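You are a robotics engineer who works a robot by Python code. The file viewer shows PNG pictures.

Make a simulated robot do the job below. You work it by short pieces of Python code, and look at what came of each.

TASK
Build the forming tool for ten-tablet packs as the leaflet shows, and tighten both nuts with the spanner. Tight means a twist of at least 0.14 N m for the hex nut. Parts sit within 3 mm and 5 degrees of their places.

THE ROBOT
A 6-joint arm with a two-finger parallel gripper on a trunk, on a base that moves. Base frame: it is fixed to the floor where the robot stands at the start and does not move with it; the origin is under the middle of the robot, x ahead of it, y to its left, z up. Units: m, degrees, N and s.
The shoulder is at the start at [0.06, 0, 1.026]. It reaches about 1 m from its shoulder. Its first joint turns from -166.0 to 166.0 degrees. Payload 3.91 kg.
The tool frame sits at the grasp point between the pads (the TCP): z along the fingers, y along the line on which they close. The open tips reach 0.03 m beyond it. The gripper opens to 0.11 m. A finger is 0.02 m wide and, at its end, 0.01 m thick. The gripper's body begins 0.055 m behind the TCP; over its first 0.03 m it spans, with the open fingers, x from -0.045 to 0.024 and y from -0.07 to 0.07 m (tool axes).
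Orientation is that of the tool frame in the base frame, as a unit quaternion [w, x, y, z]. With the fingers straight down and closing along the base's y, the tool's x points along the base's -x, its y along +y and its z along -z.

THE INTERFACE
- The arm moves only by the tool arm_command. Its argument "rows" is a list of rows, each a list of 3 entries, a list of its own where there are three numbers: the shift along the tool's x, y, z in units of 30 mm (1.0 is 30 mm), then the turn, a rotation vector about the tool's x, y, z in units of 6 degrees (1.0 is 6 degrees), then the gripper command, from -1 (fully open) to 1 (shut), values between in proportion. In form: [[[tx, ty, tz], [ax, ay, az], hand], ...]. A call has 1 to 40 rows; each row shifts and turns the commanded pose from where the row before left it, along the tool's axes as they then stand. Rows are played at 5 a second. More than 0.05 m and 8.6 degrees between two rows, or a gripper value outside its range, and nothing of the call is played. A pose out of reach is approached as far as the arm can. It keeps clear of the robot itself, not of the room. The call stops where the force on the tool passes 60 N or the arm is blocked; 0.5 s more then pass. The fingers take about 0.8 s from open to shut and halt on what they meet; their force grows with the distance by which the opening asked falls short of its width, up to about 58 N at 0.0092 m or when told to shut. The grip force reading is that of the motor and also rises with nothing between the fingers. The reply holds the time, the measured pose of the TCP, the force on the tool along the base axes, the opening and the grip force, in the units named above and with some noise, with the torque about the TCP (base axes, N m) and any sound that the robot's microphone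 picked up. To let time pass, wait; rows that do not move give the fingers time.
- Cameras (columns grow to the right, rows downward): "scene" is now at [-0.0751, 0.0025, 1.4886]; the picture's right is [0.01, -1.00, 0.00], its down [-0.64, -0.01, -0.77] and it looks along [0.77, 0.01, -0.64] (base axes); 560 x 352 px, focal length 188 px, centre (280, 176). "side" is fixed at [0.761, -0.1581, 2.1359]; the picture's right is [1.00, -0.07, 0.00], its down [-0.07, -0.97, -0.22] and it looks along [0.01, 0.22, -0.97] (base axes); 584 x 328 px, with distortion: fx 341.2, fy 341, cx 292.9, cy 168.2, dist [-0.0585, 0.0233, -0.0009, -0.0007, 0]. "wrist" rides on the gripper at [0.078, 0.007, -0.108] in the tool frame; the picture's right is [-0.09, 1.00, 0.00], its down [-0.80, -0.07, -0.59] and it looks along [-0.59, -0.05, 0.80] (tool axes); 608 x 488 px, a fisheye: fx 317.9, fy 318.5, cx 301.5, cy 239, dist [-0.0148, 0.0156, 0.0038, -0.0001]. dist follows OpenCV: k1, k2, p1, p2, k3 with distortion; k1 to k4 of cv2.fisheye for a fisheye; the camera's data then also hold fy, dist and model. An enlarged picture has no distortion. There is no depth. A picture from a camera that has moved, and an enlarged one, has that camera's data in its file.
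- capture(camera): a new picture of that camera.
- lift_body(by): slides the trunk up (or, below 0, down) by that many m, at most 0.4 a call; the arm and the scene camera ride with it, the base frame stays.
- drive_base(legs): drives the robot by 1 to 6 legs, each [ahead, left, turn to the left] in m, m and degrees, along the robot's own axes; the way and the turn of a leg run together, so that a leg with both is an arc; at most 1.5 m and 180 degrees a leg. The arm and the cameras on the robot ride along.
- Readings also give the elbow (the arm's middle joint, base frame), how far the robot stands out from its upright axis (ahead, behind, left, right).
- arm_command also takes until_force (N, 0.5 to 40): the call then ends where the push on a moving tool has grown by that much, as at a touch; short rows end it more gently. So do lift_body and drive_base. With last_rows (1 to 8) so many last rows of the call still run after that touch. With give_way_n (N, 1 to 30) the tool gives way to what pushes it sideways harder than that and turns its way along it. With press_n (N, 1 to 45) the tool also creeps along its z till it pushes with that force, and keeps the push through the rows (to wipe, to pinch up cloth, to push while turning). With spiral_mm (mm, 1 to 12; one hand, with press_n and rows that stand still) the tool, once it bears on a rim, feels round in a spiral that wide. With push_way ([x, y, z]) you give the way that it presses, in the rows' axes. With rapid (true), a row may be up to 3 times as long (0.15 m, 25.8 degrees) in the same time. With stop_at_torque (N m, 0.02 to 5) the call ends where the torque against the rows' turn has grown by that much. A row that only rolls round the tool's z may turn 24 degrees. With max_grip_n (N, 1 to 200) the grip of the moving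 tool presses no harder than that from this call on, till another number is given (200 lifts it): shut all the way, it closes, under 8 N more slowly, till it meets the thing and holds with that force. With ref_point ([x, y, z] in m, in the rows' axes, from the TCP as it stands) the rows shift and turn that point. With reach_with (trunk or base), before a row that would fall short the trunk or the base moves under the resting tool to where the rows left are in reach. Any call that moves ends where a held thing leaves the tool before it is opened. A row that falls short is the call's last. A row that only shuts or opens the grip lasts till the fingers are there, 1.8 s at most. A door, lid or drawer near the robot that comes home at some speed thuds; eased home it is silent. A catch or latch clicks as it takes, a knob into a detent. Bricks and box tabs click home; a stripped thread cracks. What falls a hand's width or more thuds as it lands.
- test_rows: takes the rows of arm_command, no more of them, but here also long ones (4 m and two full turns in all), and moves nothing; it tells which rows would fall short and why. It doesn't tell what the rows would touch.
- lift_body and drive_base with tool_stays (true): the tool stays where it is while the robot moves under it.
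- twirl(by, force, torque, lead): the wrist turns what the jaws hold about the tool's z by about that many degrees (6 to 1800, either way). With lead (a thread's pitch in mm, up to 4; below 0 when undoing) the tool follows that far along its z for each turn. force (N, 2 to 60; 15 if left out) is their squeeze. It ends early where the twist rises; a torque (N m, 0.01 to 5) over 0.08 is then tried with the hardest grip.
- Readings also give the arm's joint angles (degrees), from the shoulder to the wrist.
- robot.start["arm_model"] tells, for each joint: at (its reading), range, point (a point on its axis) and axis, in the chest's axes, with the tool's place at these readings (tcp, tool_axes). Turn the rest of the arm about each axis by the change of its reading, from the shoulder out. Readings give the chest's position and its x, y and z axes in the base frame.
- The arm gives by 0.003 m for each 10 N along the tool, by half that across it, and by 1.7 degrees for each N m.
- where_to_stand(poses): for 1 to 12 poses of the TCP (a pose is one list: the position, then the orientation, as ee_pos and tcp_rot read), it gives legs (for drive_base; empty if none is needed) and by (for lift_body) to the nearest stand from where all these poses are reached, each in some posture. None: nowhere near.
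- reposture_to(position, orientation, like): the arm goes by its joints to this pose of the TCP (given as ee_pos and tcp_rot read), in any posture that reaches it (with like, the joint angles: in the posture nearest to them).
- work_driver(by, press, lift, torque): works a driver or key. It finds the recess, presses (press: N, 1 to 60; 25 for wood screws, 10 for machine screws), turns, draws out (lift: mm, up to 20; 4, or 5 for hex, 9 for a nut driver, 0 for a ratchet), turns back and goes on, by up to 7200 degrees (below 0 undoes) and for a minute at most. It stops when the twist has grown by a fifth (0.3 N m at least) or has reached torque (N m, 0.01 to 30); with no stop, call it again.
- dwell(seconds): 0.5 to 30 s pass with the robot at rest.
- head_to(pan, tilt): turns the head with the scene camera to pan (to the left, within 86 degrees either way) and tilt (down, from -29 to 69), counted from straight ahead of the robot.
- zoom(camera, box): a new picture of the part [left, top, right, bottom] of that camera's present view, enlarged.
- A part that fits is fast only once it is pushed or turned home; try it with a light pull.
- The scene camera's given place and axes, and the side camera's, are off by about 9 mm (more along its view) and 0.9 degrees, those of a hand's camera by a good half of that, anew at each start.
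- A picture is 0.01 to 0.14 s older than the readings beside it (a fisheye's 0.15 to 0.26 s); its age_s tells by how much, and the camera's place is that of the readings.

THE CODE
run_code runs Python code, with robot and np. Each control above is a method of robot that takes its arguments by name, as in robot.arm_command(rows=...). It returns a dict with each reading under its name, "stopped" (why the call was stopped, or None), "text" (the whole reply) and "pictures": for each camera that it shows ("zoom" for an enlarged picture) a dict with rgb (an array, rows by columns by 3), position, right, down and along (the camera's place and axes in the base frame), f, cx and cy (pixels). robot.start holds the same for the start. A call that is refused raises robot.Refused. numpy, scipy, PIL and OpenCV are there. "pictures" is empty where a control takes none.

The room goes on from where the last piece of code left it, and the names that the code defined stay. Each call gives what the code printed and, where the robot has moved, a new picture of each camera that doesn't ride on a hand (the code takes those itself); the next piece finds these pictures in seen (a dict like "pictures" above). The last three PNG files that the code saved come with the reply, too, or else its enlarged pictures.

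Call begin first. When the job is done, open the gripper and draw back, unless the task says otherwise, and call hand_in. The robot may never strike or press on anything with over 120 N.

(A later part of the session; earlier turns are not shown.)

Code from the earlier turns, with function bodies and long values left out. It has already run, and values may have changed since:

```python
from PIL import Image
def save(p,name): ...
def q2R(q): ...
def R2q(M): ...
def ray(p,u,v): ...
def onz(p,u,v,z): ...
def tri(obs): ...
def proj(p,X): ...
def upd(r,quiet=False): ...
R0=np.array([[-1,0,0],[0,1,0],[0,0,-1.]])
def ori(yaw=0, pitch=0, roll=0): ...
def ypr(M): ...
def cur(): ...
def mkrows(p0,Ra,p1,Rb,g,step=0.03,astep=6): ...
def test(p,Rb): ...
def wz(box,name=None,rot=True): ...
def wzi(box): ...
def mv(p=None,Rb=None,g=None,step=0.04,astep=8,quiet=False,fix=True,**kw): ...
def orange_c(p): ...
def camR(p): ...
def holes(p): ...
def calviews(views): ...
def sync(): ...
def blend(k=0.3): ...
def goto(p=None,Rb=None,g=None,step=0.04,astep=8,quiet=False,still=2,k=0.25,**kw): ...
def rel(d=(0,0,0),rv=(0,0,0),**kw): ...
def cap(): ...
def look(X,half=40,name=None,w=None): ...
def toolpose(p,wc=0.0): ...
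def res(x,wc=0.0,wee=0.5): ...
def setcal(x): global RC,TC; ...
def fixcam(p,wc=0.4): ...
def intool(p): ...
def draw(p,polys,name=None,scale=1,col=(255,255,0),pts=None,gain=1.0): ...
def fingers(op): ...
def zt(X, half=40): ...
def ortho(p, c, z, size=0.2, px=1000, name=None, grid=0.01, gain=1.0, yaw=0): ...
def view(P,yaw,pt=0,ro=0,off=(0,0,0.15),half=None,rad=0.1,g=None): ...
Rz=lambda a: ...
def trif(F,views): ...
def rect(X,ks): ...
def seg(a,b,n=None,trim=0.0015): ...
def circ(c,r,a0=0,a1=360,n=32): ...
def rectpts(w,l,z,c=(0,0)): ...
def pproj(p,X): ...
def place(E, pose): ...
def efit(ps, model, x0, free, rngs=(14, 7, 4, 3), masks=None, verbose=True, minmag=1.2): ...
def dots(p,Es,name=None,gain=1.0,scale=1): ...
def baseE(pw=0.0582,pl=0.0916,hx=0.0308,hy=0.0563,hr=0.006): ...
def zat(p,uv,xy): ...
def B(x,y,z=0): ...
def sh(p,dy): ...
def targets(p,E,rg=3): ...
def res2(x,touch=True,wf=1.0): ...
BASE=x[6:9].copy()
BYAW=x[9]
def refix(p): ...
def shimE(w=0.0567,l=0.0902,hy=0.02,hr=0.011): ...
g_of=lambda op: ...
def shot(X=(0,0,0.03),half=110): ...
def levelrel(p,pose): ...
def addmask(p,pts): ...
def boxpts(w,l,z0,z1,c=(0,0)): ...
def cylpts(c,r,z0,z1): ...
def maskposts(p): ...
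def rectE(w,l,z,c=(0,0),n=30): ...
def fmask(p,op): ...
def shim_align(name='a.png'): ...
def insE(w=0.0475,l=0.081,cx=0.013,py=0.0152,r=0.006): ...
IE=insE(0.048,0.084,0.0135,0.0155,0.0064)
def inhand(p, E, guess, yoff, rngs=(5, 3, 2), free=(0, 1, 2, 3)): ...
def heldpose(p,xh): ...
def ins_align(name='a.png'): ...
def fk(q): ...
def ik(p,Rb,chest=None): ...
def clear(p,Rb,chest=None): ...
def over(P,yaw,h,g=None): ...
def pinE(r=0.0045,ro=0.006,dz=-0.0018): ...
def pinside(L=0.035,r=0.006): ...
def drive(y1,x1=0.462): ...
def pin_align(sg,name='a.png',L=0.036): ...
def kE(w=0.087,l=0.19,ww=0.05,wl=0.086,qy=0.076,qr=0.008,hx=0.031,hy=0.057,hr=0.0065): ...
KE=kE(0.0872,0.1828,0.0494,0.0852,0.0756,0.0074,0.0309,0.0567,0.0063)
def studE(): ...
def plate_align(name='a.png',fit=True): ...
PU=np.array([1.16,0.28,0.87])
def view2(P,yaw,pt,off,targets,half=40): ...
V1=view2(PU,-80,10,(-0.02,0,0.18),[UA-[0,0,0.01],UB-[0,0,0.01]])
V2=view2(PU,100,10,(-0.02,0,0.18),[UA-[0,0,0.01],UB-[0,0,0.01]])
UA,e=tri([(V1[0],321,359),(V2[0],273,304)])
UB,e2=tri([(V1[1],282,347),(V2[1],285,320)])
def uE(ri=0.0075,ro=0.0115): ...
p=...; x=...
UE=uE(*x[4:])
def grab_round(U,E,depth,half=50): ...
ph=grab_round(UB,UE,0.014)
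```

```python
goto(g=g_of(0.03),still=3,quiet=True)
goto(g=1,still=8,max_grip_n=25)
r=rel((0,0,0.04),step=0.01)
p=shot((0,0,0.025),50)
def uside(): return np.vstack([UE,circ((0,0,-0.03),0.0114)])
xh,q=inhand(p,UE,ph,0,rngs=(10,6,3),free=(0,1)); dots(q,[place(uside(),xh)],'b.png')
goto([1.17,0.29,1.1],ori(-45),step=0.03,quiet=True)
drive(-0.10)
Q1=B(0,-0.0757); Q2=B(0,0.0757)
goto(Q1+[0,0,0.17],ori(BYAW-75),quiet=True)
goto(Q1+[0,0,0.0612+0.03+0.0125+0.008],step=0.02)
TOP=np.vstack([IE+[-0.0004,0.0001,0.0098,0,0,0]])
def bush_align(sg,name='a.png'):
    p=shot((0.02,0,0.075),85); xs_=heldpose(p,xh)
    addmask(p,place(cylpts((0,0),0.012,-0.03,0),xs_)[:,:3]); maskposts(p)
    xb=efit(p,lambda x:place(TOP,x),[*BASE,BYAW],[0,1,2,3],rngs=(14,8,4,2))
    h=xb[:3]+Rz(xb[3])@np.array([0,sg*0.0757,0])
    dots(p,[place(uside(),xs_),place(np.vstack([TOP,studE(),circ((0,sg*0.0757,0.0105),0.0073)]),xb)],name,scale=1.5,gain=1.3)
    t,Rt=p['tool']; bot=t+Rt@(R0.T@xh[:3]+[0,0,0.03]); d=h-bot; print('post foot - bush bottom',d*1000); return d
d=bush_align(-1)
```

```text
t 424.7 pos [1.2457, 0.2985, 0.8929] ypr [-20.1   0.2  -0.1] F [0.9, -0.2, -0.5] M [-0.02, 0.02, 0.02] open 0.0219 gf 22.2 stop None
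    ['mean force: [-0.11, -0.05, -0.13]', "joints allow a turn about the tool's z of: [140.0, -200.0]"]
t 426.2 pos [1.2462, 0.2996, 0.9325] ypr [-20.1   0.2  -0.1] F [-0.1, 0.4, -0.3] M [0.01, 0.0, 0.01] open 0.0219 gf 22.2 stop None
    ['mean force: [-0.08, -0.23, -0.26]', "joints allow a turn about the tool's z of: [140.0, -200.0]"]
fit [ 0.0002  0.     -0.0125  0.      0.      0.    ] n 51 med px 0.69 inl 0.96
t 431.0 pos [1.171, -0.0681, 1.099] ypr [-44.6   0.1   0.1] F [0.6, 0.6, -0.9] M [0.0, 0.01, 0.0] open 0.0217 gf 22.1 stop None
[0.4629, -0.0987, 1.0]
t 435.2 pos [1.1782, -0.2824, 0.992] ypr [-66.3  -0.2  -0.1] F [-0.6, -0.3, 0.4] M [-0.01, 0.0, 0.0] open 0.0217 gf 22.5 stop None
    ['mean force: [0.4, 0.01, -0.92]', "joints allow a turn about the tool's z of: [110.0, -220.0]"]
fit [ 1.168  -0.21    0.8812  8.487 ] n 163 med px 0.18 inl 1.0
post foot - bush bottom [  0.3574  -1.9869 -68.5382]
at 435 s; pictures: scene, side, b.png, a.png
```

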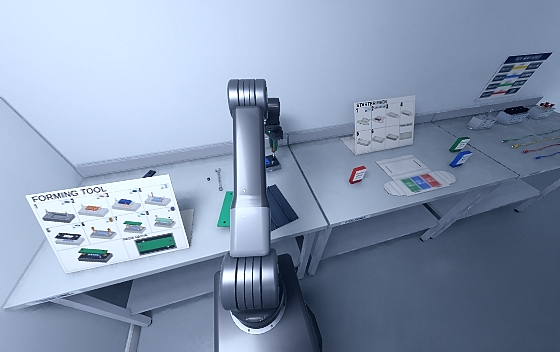

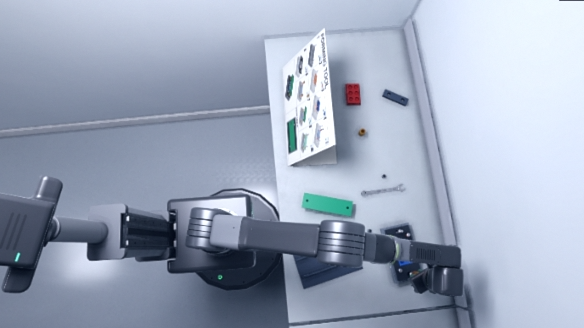

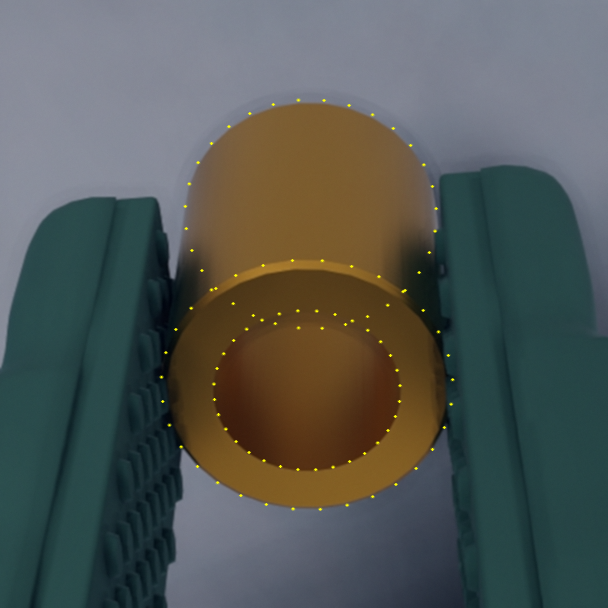

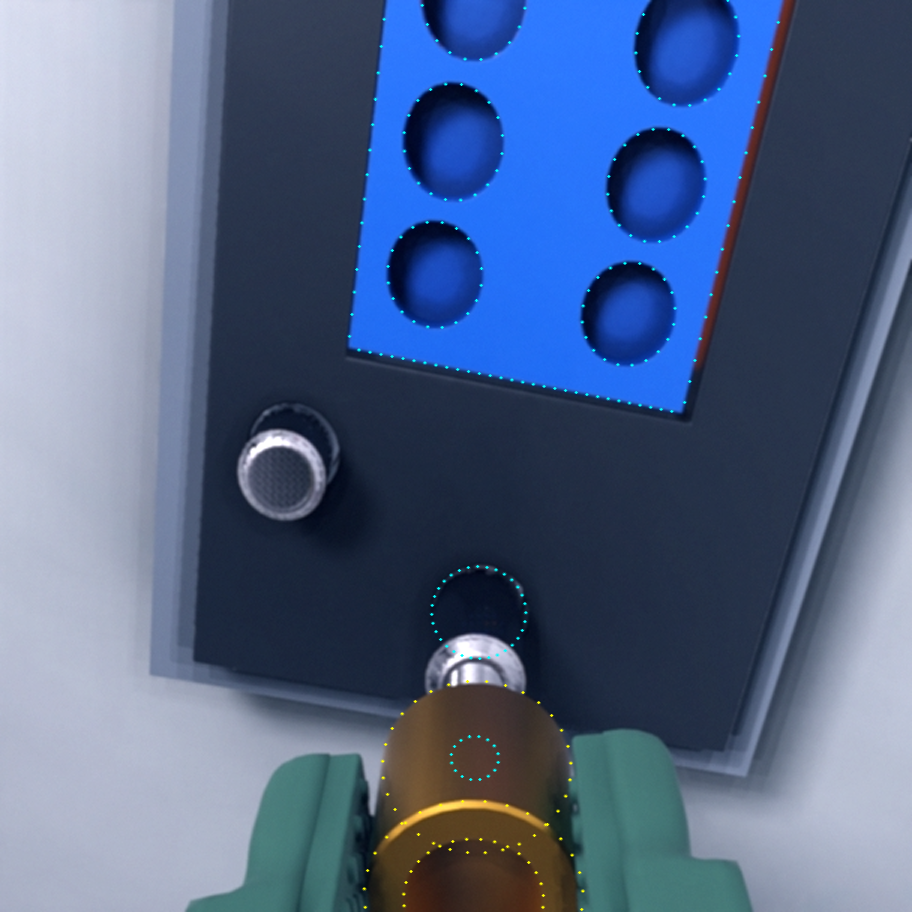

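```python
def put_bush(sg,d):
    rel((d[0],d[1],0),quiet=True)
    r=rel((0,0,d[2]+0.040),step=0.004,until_force=3)
    if r['stopped']: return
    for i in range(4):
        d=bush_align(sg)
        if np.abs(d[:2]).max()<0.0006: break
        rel((d[0]*0.7,d[1]*0.7,0),quiet=True)
    r=rel((0,0,-0.034),step=0.002,still=0,until_force=6)
    d=bush_align(sg)
    if d[2]>-0.012:
        goto(g=g_of(0.032),still=5)
        rel((0,0,0.07),step=0.015,quiet=True)
        p=shot((0.0,0,0.09),70); save(p,'b.png')
put_bush(-1,d)
```

```text
t 438.1 pos [1.1801, -0.2855, 0.9629] ypr [-66.3  -0.2  -0.1] F [-0.4, -0.1, -1.5] M [0.01, -0.04, 0.0] open 0.0217 gf 22.5 stop None
    ['mean force: [0.01, -0.32, -0.82]', "joints allow a turn about the tool's z of: [110.0, -220.0]"]
fit [ 1.1687 -0.2098  0.8812  8.3881] n 157 med px 0.16 inl 1.0
post foot - bush bottom [  0.0198   0.8958 -39.406 ]
fit [ 1.1682 -0.2099  0.8816  8.4565] n 157 med px 0.15 inl 1.0
post foot - bush bottom [  0.0999   0.4044 -39.2225]
t 443.0 pos [1.1796, -0.2839, 0.9339] ypr [-66.3  -0.2  -0.1] F [-0.8, 0.5, 0.7] M [0.01, 0.01, 0.01] open 0.0217 gf 22.4 stop stopped in row 18: the force on the tool changed by as much as was asked; the commanded pose now lies on the row's line, as far along as the tool got
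    ["joints allow a turn about the tool's z of: [110.0, -220.0]", "stopped in row 18: the force on the tool changed by as much as was asked; the commanded pose now lies on the row's line, as far along as the tool got"]
fit [ 1.1689 -0.2094  0.881   8.3657] n 161 med px 0.18 inl 0.99
post foot - bush bottom [  0.2338  -0.2713 -10.5241]
t 444.7 pos [1.1796, -0.2843, 0.934] ypr [-66.8  -0.2  -0.1] F [0.1, 0.5, -0.5] M [-0.02, 0.0, 0.0] open 0.0315 gf 0.0 stop None
    ['mean force: [0.23, 0.15, 0.05]', "joints allow a turn about the tool's z of: [110.0, -220.0]"]
at 446 s; pictures: scene, side, a.png, b.png
```

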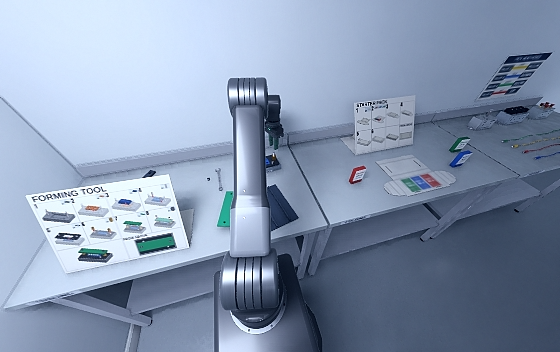

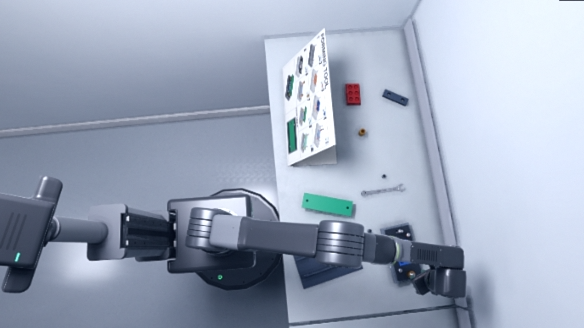

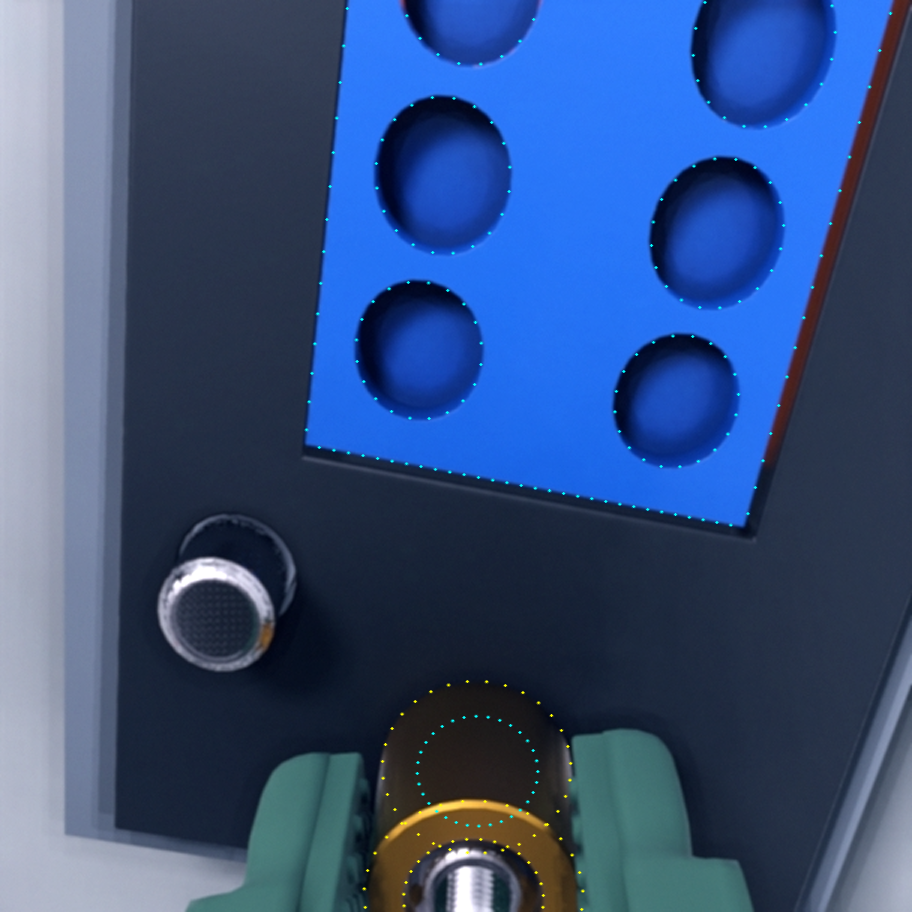

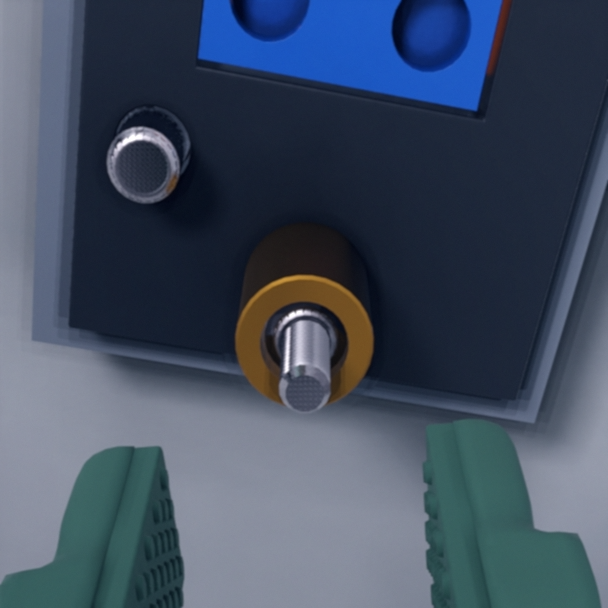

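```python
goto(Q1+[0,0,0.2],g=g_of(0.045),quiet=True)
goto([1.12,-0.05,1.1],ori(-60),quiet=True)
for y in (-0.2,-0.1,0.1,0.27): print(y,clear(UA+[0,0,0.013],ori(-90),[0.463,y,1.121]))
print(clear(UA+[0,0,0.013],ori(-90)))
```

```text
-0.2 (array([-45.,  75.,  -0.,  38.,  -0.,  67., 135.]), np.float64(0.0), 'upper', np.float64(0.203), 'fore', np.float64(0.044), 'hand', np.float64(0.158))
-0.1 (array([-39.,  67.,  -0.,  55.,  -0.,  58., 129.]), np.float64(0.0), 'upper', np.float64(0.232), 'fore', np.float64(0.066), 'hand', np.float64(0.158))
0.1 (array([-23.,  59.,   0.,  75.,  -0.,  46., 113.]), np.float64(0.0), 'upper', np.float64(0.25), 'fore', np.float64(0.088), 'hand', np.float64(0.158))
0.27 (array([-6., 57.,  0., 79., -0., 43., 96.]), np.float64(0.0), 'upper', np.float64(0.249), 'fore', np.float64(0.096), 'hand', np.float64(0.158))
(array([-39.,  67.,   0.,  56.,  -0.,  57., 129.]), np.float64(0.0), 'upper', np.float64(0.233), 'fore', np.float64(0.067), 'hand', np.float64(0.158))
at 450 s; pictures: scene, side
```

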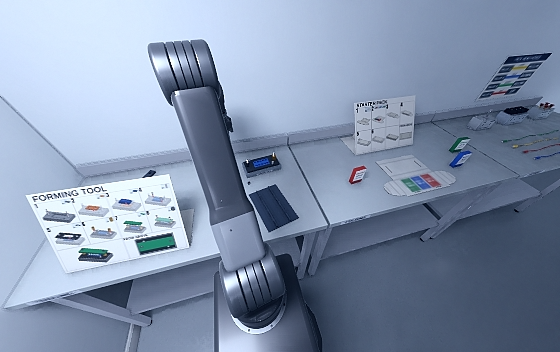

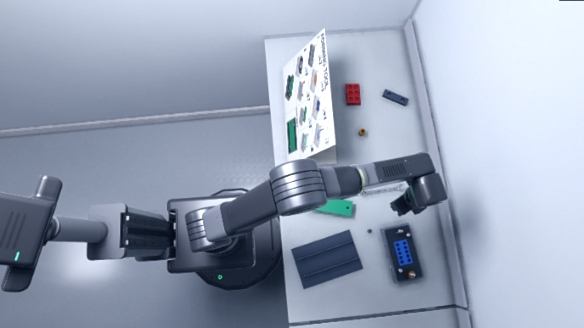

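```python
drive(0.27,0.465)
over(UA,-90,0.16,g_of(0.045))
r=goto(UA+[0,0,0.045],step=0.02,until_force=5)
if not r['stopped']: ph=grab_round(UA,UE,0.016)
```

```text
t 452.3 pos [1.1267, 0.3039, 1.0982] ypr [-61.3   0.3   0. ] F [-0.8, -0.3, 0.0] M [0.01, 0.0, 0.02] open 0.0445 gf 0.1 stop None
[0.4662, 0.2733, -0.7]
t 459.4 pos [1.0722, 0.2599, 0.9268] ypr [-90.   -0.2   0. ] F [-0.5, 0.2, 0.1] M [0.01, 0.01, 0.0] open 0.0445 gf 0.0 stop None
    ['mean force: [0.02, -0.08, -0.38]', "joints allow a turn about the tool's z of: [70.0, -260.0]"]
fit [1.0725 0.2605 0.881  0.    ] n 64 med px 0.45 inl 1.0
(array([-0.    ,  0.0002,  0.0458]), np.float64(90.12144240558882))
t 461.4 pos [1.0745, 0.2619, 0.8963] ypr [-90.   -0.2   0. ] F [-1.2, 0.8, -0.6] M [-0.03, -0.02, 0.01] open 0.0445 gf 0.0 stop None
    ['mean force: [0.23, -0.05, -0.36]', "joints allow a turn about the tool's z of: [70.0, -260.0]"]
fit [1.0721 0.2603 0.881  0.    ] n 64 med px 0.38 inl 0.81
(array([-0.001 , -0.0015,  0.0153]), np.float64(90.00218923848547))
at 461 s; pictures: scene, side, a.png
```

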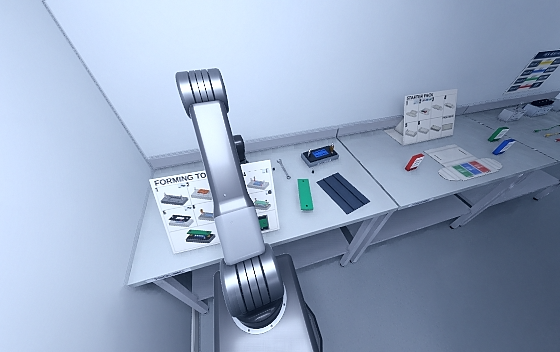

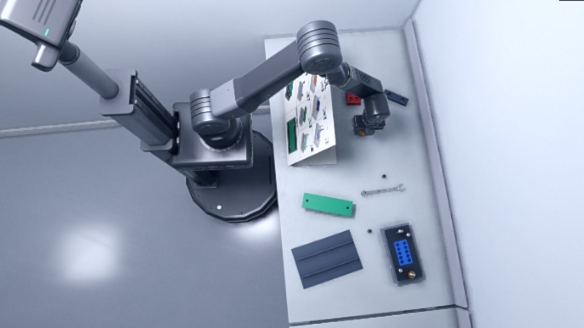

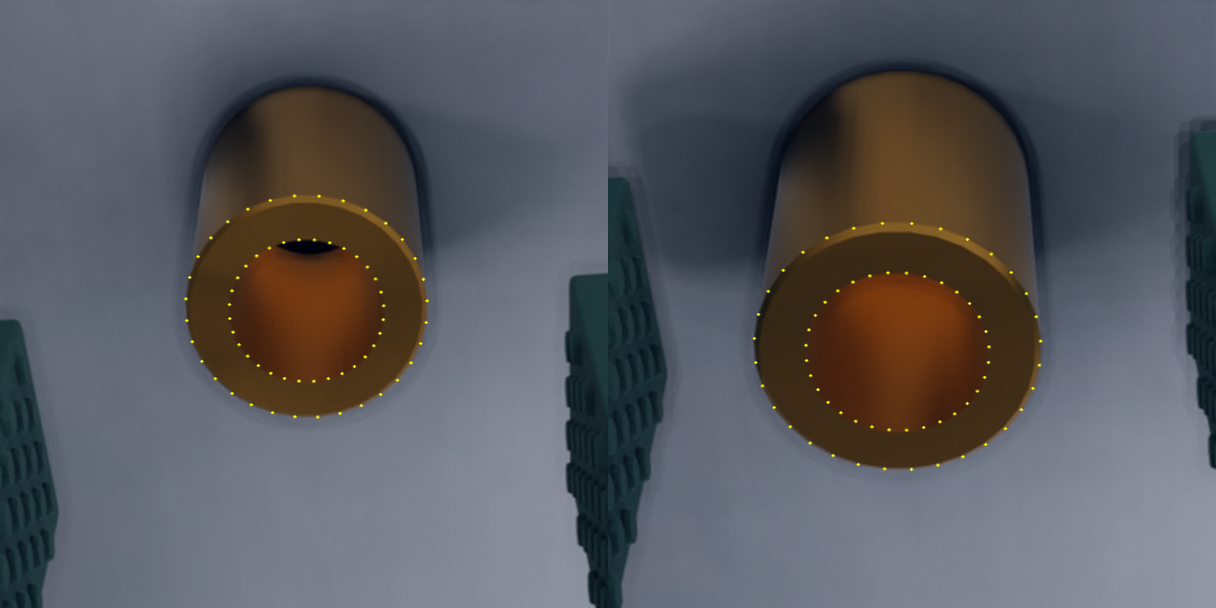

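```python
rel((-0.001,-0.0007,0),quiet=True)
goto(g=g_of(0.03),still=3,quiet=True)
goto(g=1,still=8,max_grip_n=25)
r=rel((0,0,0.04),step=0.01)
p=shot((0,0,0.025),50)
xh,q=inhand(p,UE,(0,0,ph[2]),0,rngs=(16,10,6,3),free=(0,1)); dots(q,[place(uside(),xh)],'b.png')
goto([1.10,0.26,1.05],step=0.03,quiet=True)
goto([1.17,0.29,1.1],ori(0),step=0.03,quiet=True)
drive(-0.10)
goto(Q2+[0,0,0.19],ori(BYAW+105),quiet=True)
goto(Q2+[0,0,0.0612+0.03+ph[2]+0.008],step=0.02)
d=bush_align(1)
```

```text
t 466.5 pos [1.0723, 0.261, 0.8973] ypr [-90.2  -0.1   0.1] F [0.1, -0.5, 1.8] M [-0.04, -0.04, -0.02] open 0.022 gf 21.0 stop None
    ['mean force: [0.65, 0.06, 1.56]', "joints allow a turn about the tool's z of: [70.0, -260.0]"]
t 468.0 pos [1.0717, 0.26, 0.9367] ypr [-90.2  -0.1  -0.1] F [0.6, 0.1, -0.6] M [-0.03, 0.01, 0.0] open 0.022 gf 20.8 stop None
    ['mean force: [0.34, 0.03, -0.26]', "joints allow a turn about the tool's z of: [70.0, -260.0]"]
fit [-0.0004  0.0001 -0.0153  0.      0.      0.    ] n 52 med px 0.47 inl 0.81
t 474.7 pos [1.1676, -0.0833, 1.1002] ypr [ 0.3  0.5 -0. ] F [-0.9, 0.6, -0.2] M [-0.02, 0.01, 0.0] open 0.022 gf 20.7 stop None
[0.467, -0.1033, -0.2]
t 480.1 pos [1.1589, -0.1332, 0.9945] ypr [113.4   0.    0.2] F [0.8, -0.7, -0.5] M [0.01, 0.0, 0.0] open 0.022 gf 20.4 stop None
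    ['mean force: [0.36, 0.12, -1.13]', "joints allow a turn about the tool's z of: [280.0, -60.0]"]
fit [ 1.168  -0.209   0.8806  8.4456] n 157 med px 0.22 inl 1.0
post foot - bush bottom [ -1.3126  -0.1824 -68.7046]
at 480 s; pictures: scene, side, b.png, a.png
```

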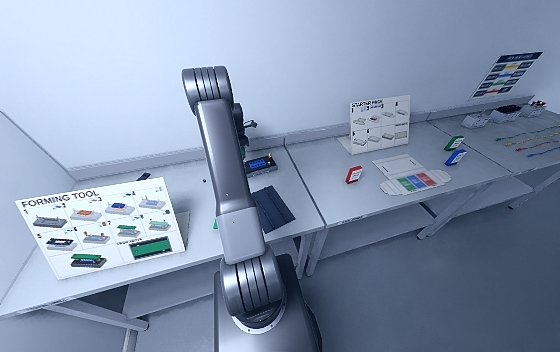

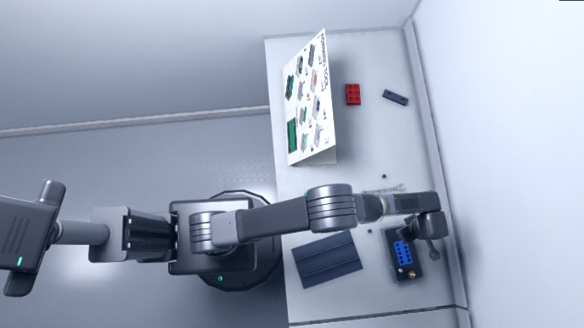

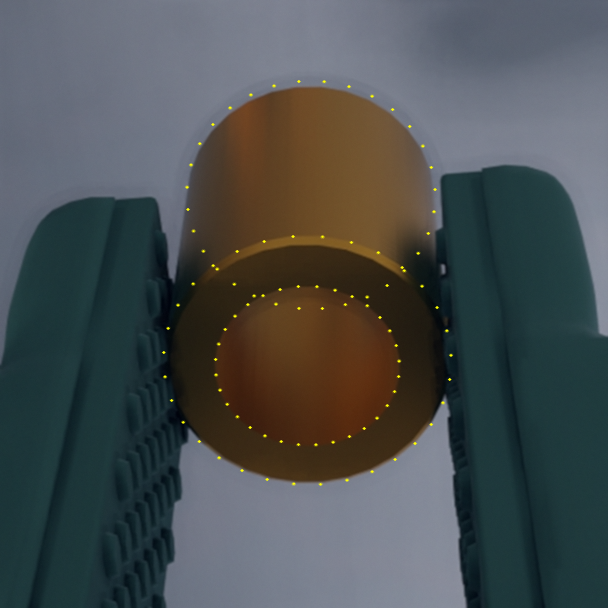

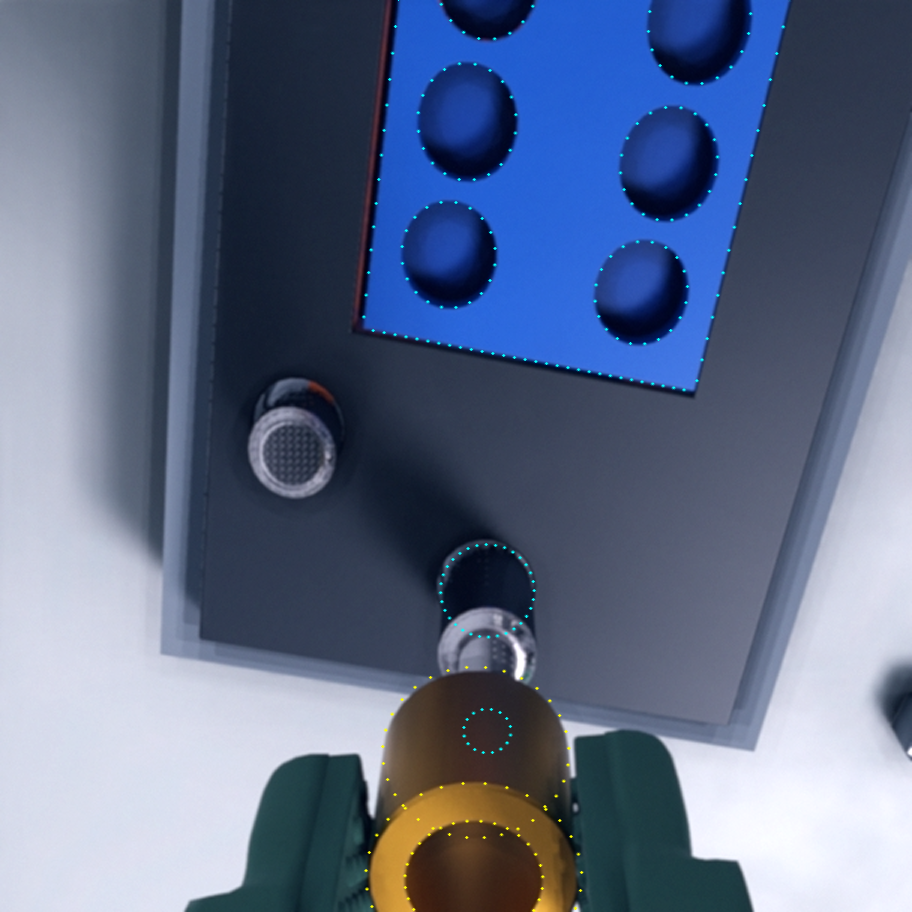

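```python
put_bush(1,d)
```

```text
t 483.0 pos [1.1571, -0.1336, 0.9648] ypr [113.4   0.    0.2] F [-0.1, -0.9, -1.0] M [0.02, 0.02, 0.0] open 0.022 gf 20.5 stop None
    ['mean force: [-0.15, 0.19, -0.6]', "joints allow a turn about the tool's z of: [280.0, -60.0]"]
fit [ 1.1688 -0.2091  0.8807  8.3251] n 155 med px 0.31 inl 1.0
post foot - bush bottom [  1.1717  -0.3709 -39.3857]
fit [ 1.1677 -0.2087  0.8811  8.4402] n 159 med px 0.28 inl 1.0
post foot - bush bottom [  0.316    0.6958 -39.5682]
fit [ 1.1676 -0.2092  0.8807  8.362 ] n 155 med px 0.3 inl 1.0
post foot - bush bottom [ -0.0822  -1.0981 -39.6135]
fit [ 1.1674 -0.2091  0.8807  8.402 ] n 159 med px 0.27 inl 1.0
post foot - bush bottom [ -0.7786   0.2883 -39.5906]
t 490.1 pos [1.1562, -0.1343, 0.9369] ypr [113.4   0.1   0.1] F [-1.0, 0.9, 0.1] M [-0.04, -0.04, -0.07] open 0.022 gf 22.9 stop stopped in row 18: the force on the tool changed by as much as was asked; the commanded pose now lies on the row's line, as far along as the tool got
    ["joints allow a turn about the tool's z of: [280.0, -60.0]", "stopped in row 18: the force on the tool changed by as much as was asked; the commanded pose now lies on the row's line, as far along as the tool got"]
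fit [ 1.1673 -0.2086  0.8803  8.405 ] n 161 med px 0.41 inl 0.99
post foot - bush bottom [ -0.2598   0.7712 -11.0281]
t 491.9 pos [1.1562, -0.134, 0.9371] ypr [113.9   0.2   0.1] F [0.3, 1.0, 0.1] M [0.0, 0.01, 0.0] open 0.0317 gf 0.0 stop None
    ['mean force: [0.22, 0.01, -0.17]', "joints allow a turn about the tool's z of: [280.0, -60.0]"]
at 494 s; pictures: scene, side, a.png, b.png
```

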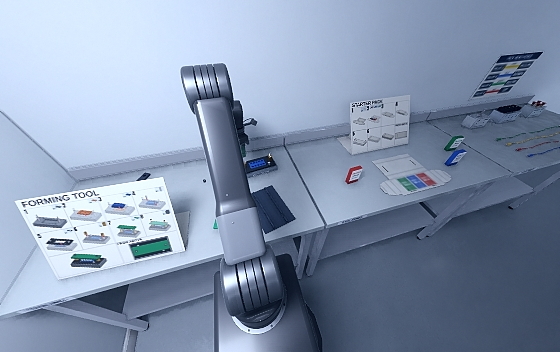

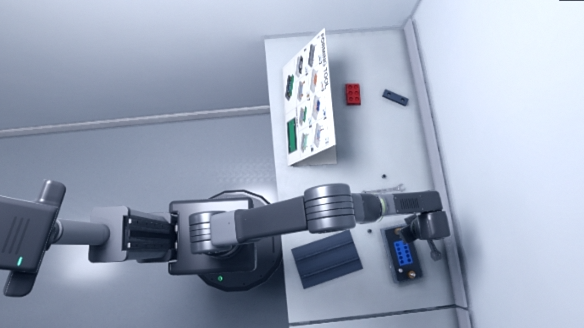

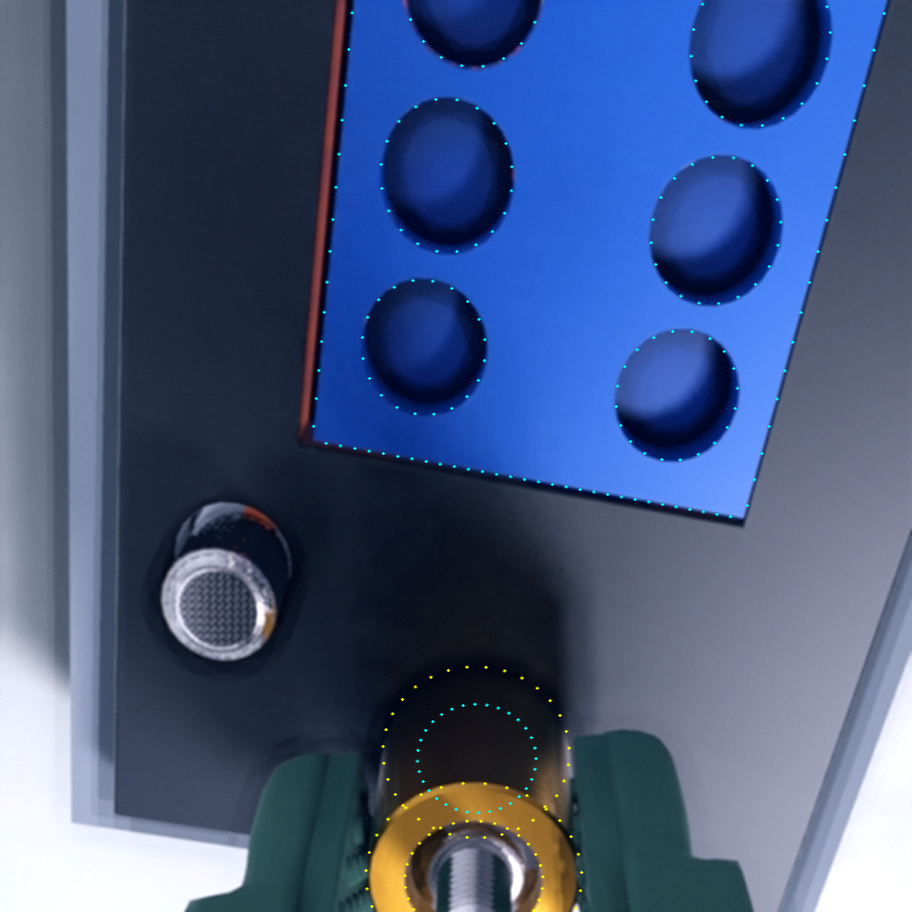

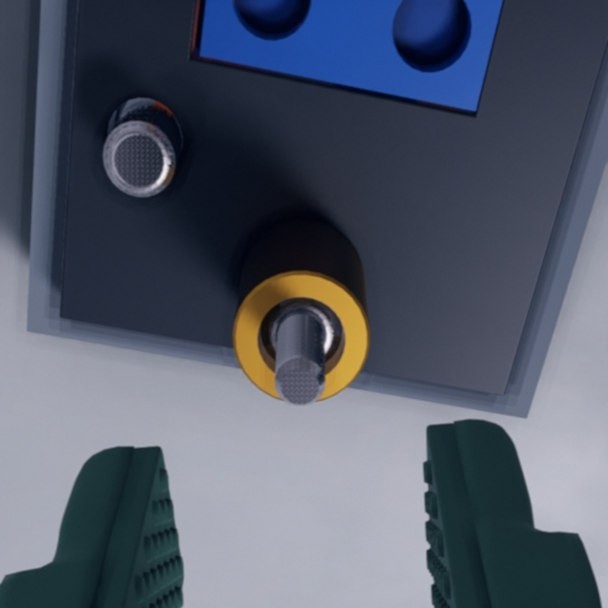

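```python
goto(Q2+[0,0,0.2],g=-1,quiet=True)
PG=np.array([0.905,-0.02,0.893])
G1=view(PG,150,off=(-0.05,0,0.17),rad=0.11); save(G1,'a.png')
G2=view(PG,75,pt=25,off=(-0.04,0,0.17),rad=0.11); save(G2,'b.png')
G3=view(PG,-14,off=(-0.05,0,0.17),rad=0.11); save(G3,'c.png')
```

```text
at 502 s; pictures: scene, side, a.png, b.png, c.png
```

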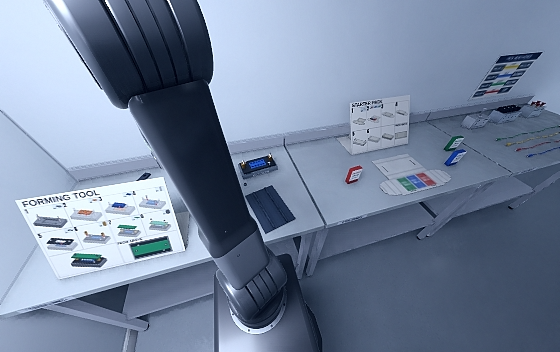

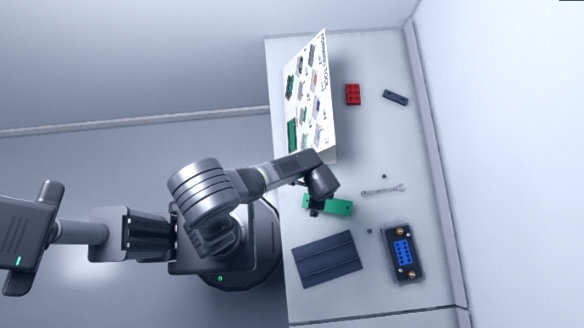

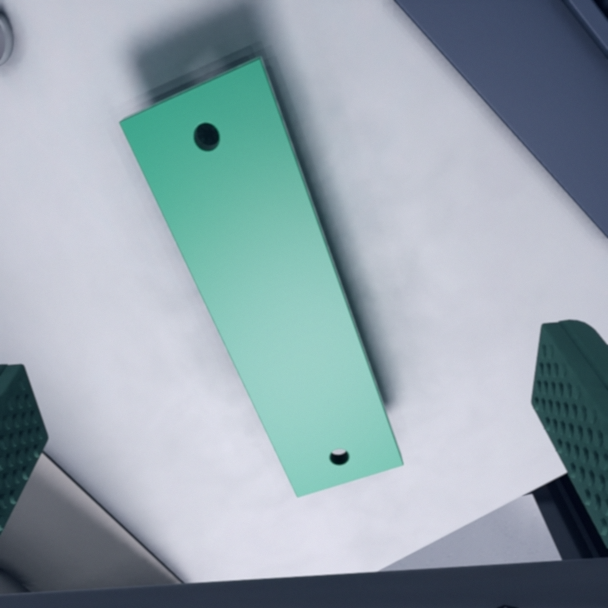

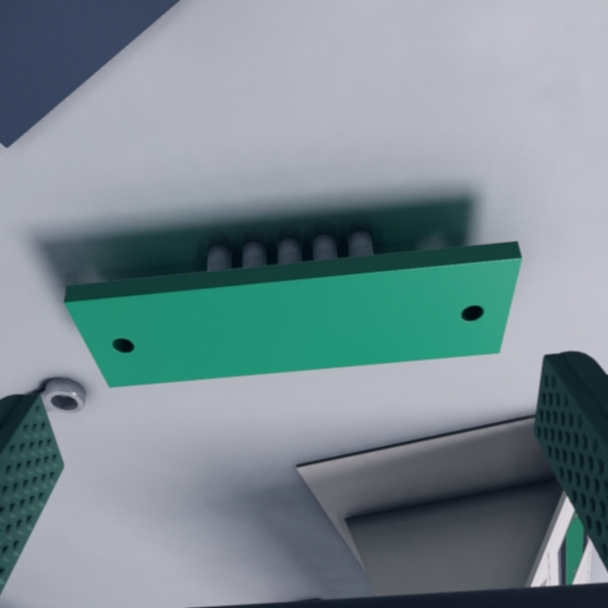

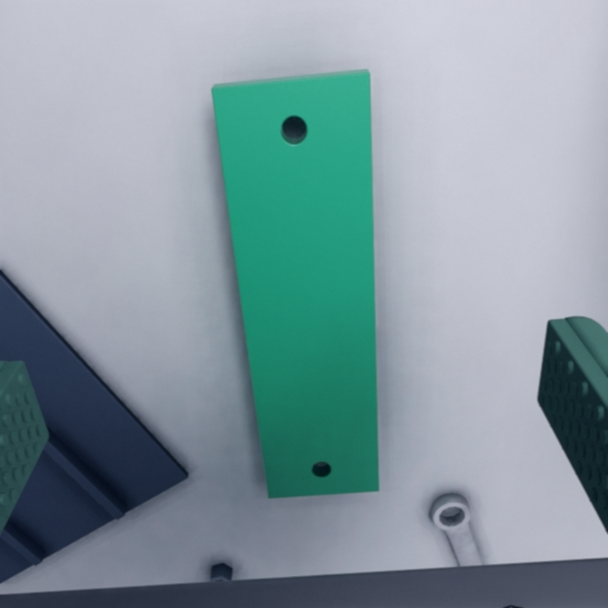

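```python
X=trif({'a':[(298,496),(499,352),(370,72)],'b':[(120,122),(110,387),(379,491)],'c':[(261,57),(64,301),(269,498)],'d':[(402,465),(522,258),(211,88)],'q1':[(339,457),(472,313),(294,130)],'q2':[(206,137),(123,345),(321,469)]},(G1,G2,G3))
GC,GY=rect(X,'abcd'); print(zat(G2,(66,286),X['c']),zat(G2,(517,242),X['d']))
def gE(w=0.054,l=0.183,qy=0.0757,qr=0.0045): return np.vstack([rectE(w,l,0),circ((0,qy,0),qr),circ((0,-qy,0),qr)])
for p in (G1,G2,G3):
    p['mask']=fmask(p,0.11)
    xg=efit(p,lambda x:place(gE(*x[4:]),x[:4]),[*GC,GY,np.linalg.norm(X['a']-X['d']),np.linalg.norm(X['a']-X['b']),0.0757,0.0045],[0,1,3,4,5,6,7],rngs=(4,2))
GE=gE(*xg[4:]); GD=xg[4:]
goto(GC+[0,0,0.10],ori(GY+90),g=g_of(0.075),quiet=True)
goto(GC+[0,0,0.045],step=0.02,quiet=True)
p=shot((0.02,0,0.04),150); x=efit(p,lambda x:place(GE,x),[*GC,GY],[0,1,2,3],rngs=(6,4,2)); print(levelrel(p,x))
d=x[:3]-p['tool'][0]
rel((d[0],d[1],GC[2]-p['tool'][0][2]+0.017),step=0.008)
p=shot((0.02,0,0.025),160); x=efit(p,lambda x:place(GE,x),[*GC,GY],[0,1,2,3],rngs=(6,4,2)); print(levelrel(p,x)); dots(p,[place(GE,x)],'a.png',scale=1.5)
```

```text
a [0.8267 0.0331 0.8857] [0.0002, 0.0003, 0.0001]
b [ 1.0048 -0.0121  0.8863] [0.0004, 0.0007, 0.0004]
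c [ 0.9915 -0.0661  0.8859] [0.0005, 0.0006, 0.0003]
d [ 0.8131 -0.0206  0.8865] [0.0008, 0.0002, 0.0006]
q1 [0.8353 0.0023 0.8867] [0.0004, 0.0003, 0.0003]
q2 [ 0.9828 -0.0351  0.8865] [0.0004, 0.0003, 0.0003]
centre [ 0.909  -0.0164  0.8861] yaw -104.2630749776464 -104.02899071462743 len 0.18390915978532313 wid 0.05548016947665501
[ 0.9912 -0.0658  0.8774] [ 0.8132 -0.0206  0.8773]
fit [   0.9092   -0.0163    0.8861 -104.3538    0.0569    0.1843    0.0762
    0.0045] n 184 med px 0.23 inl 0.97
fit [   0.9089   -0.0162    0.8861 -104.1263    0.0556    0.1839    0.0762
    0.0043] n 184 med px 0.16 inl 1.0
fit [   0.9091   -0.0168    0.8861 -104.1783    0.0557    0.1841    0.0761
    0.0046] n 184 med px 0.16 inl 1.0
fit [   0.909    -0.0176    0.8869 -104.149 ] n 131 med px 0.3 inl 0.94
(array([-0.0001, -0.0026,  0.0444]), np.float64(-89.97761981386847))
t 506.5 pos [0.9101, -0.0188, 0.904] ypr [-14.   -0.1   0.1] F [0.2, -0.5, -0.5] M [0.02, 0.02, -0.02] open 0.0752 gf 0.1 stop None
    ['mean force: [0.6, -0.21, 0.19]', "joints allow a turn about the tool's z of: [130.0, -210.0]"]
fit [   0.9099   -0.0174    0.8862 -104.1569] n 108 med px 0.42 inl 0.89
(array([-0.0001,  0.0015,  0.0171]), np.float64(-89.99656418692587))
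at 507 s; pictures: scene, side, a.png
```

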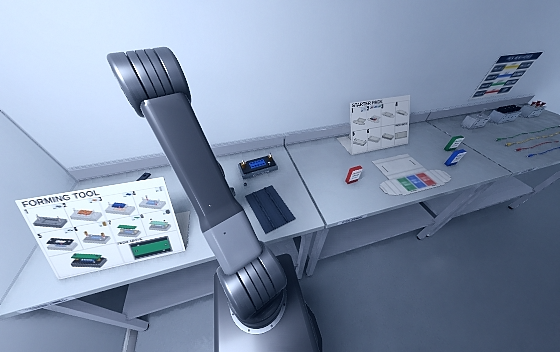

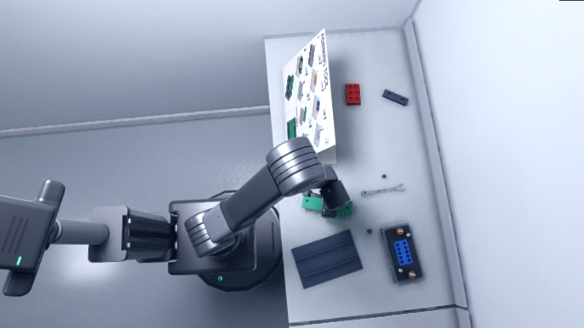

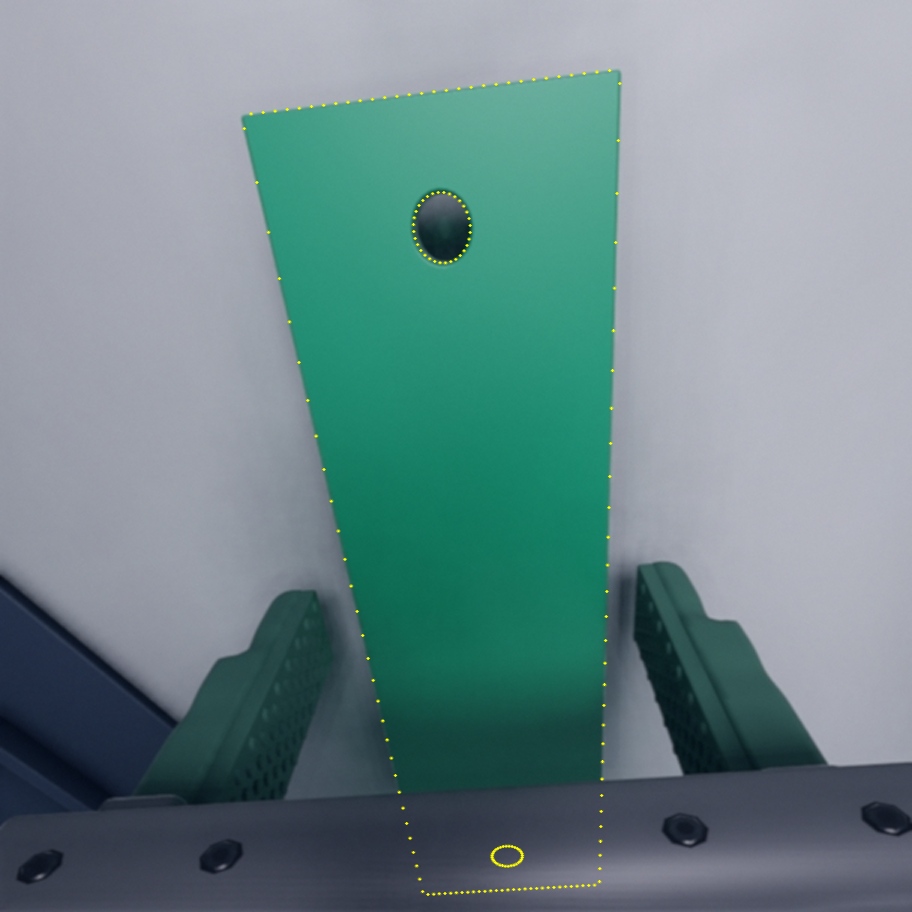

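```python
rel((0.0003,0.0012,0),quiet=True)
goto(g=g_of(0.062),still=3,quiet=True)
goto(g=1,still=8,max_grip_n=40)
rel((0,0,0.008),step=0.004)
k_=0.0757/0.07615; GE=gE(0.0556*k_,0.1840*k_,0.0757,0.0045)
p=shot((0.02,0,0.025),160); xh,q=inhand(p,GE,(0,0,0.0165),90,rngs=(8,4,2),free=(0,1,2,3,4,5)); xh,q=inhand(p,GE,R0.T@xh[:3],xh[3],rngs=(3,2)); dots(q,[place(GE,xh)],'b.png')
rel((0,0,0.13),step=0.025,quiet=True)
goto([1.0,-0.12,1.04],ori(-30),step=0.03,quiet=True)
goto(B(0,0,0.16),ori(BYAW-xh[3]),step=0.03,quiet=True)
goto(B(0,0,0.0612+0.008+0.01+0.0165),step=0.01,until_force=4)
p=shot((0.03,0,0.025),150); xs_=heldpose(p,xh)
dots(p,[place(GE,xs_),place(np.vstack([studE(),KE+[0,0,0.0105,0,0,0],rectE(0.1037,0.2,0)]),[*BASE,BYAW])],'a.png',scale=1.5,gain=1.2)
print((np.r_[BASE,BYAW]-xs_)*[1000,1000,1000,1])
```

```text
t 511.6 pos [0.9088, -0.0163, 0.9039] ypr [-14.1   0.1  -0.2] F [-0.4, 0.0, 0.1] M [-0.02, -0.01, 0.01] open 0.0555 gf 30.8 stop None
    ['mean force: [-0.18, -0.39, -0.05]', "joints allow a turn about the tool's z of: [130.0, -210.0]"]
t 512.7 pos [0.9086, -0.0188, 0.9108] ypr [-14.1   0.1  -0.2] F [0.4, -0.7, -2.4] M [0.04, -0.02, -0.01] open 0.0555 gf 30.6 stop None
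    ['mean force: [-0.37, -0.39, -2.83]', "joints allow a turn about the tool's z of: [130.0, -210.0]"]
fit [ 0.0003 -0.0001 -0.0161 89.845   1.0575  0.8107] n 95 med px 0.13 inl 0.92
fit [ 0.0003  0.0001 -0.0156 89.9814  0.      0.    ] n 95 med px 0.19 inl 0.92
t 521.9 pos [1.1678, -0.2099, 0.9765] ypr [-81.6  -0.1   0.2] F [-0.3, 0.1, -2.8] M [0.0, -0.01, 0.0] open 0.0555 gf 31.0 stop None
    ['mean force: [0.1, 0.34, -2.85]', "joints allow a turn about the tool's z of: [90.0, -250.0]"]
[  0.3787   0.5491 -80.3596   0.0813]
at 522 s; pictures: scene, side, b.png, a.png
```

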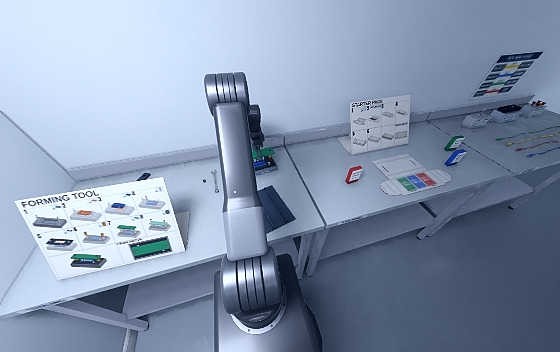

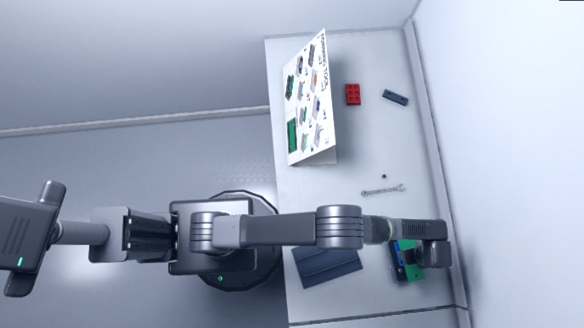

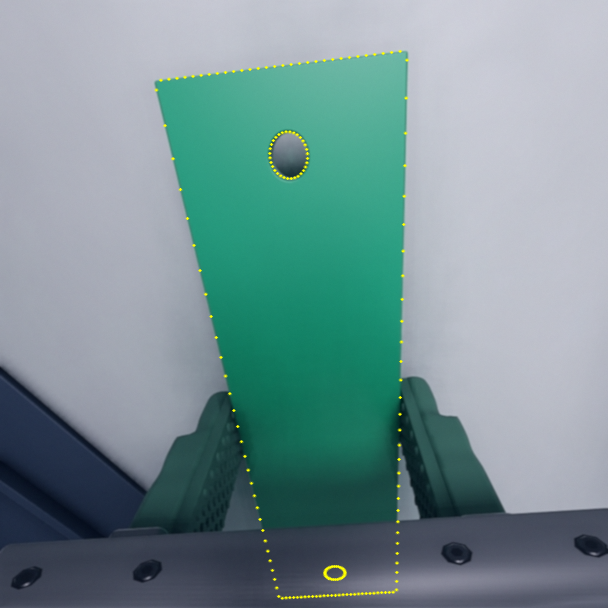

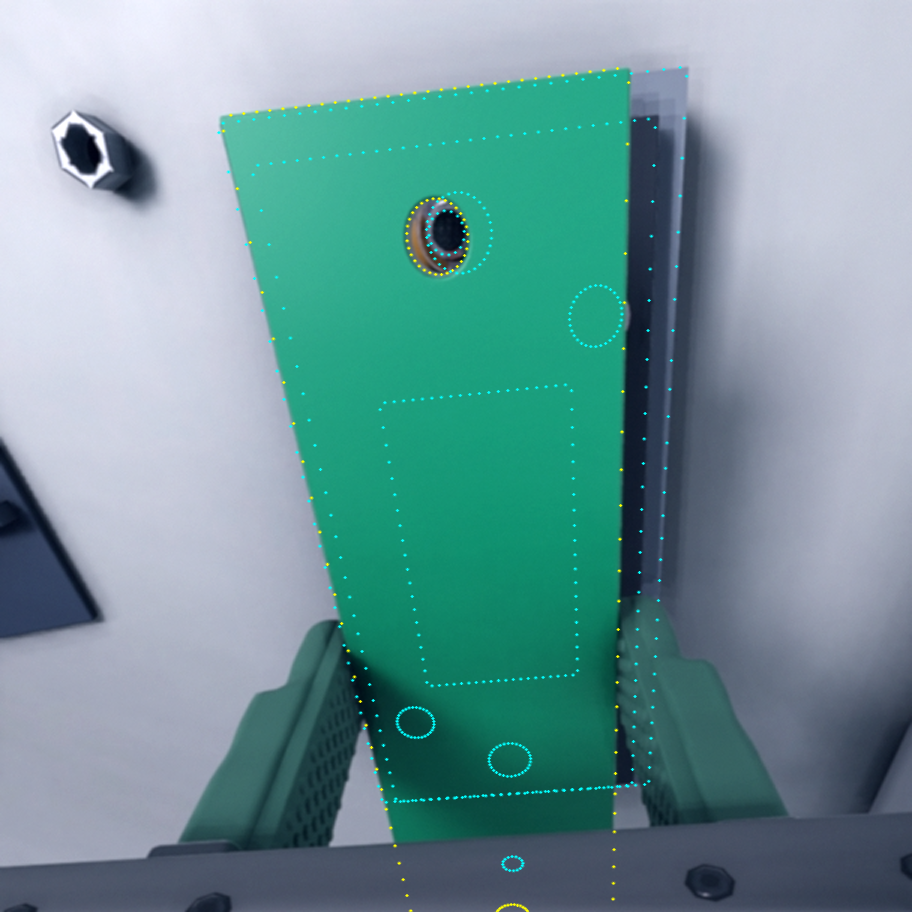

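```python
rel((0.0004,0.0005,-0.007),step=0.003,until_force=3)
def green_align(name='a.png'):
    p=shot((0.0757,0,0.02),35); xs_=heldpose(p,xh)
    st=B(0,0.0757,0.0612)
    x=efit(p,lambda x:place(circ((0,0,0),x[4]),x[:4]),[*st,0,0.0028],[0,1],rngs=(14,8,4))
    t,Rt=p['tool']; hb=xs_[:3]+Rz(xs_[3])@np.array([0,0.0757,0])+Rt@[0,0,0.01]
    dots(p,[place(np.vstack([GE,circ((0,0.0757,-0.01),0.0045)]),xs_),place(circ((0,0,0),x[4]),x[:4])],name,gain=1.3)
    d=x[:3]-hb; print('stud-hole',d*1000,'yaw',BYAW-xs_[3]); return np.r_[d,BYAW-xs_[3]]
d=green_align()
```

```text
t 523.0 pos [1.1674, -0.2095, 0.97] ypr [-81.6  -0.1   0.2] F [0.7, 0.5, -3.1] M [-0.03, 0.02, -0.01] open 0.0555 gf 30.5 stop None
    ['mean force: [-0.07, 0.19, -3.06]', "joints allow a turn about the tool's z of: [90.0, -250.0]"]
fit [ 1.157  -0.1348  0.942   0.      0.0028] n 32 med px 1.19 inl 0.56
stud-hole [ 0.1289 -0.2748 -1.9955] yaw 0.012716121709283712
at 523 s; pictures: scene, side, a.png
```

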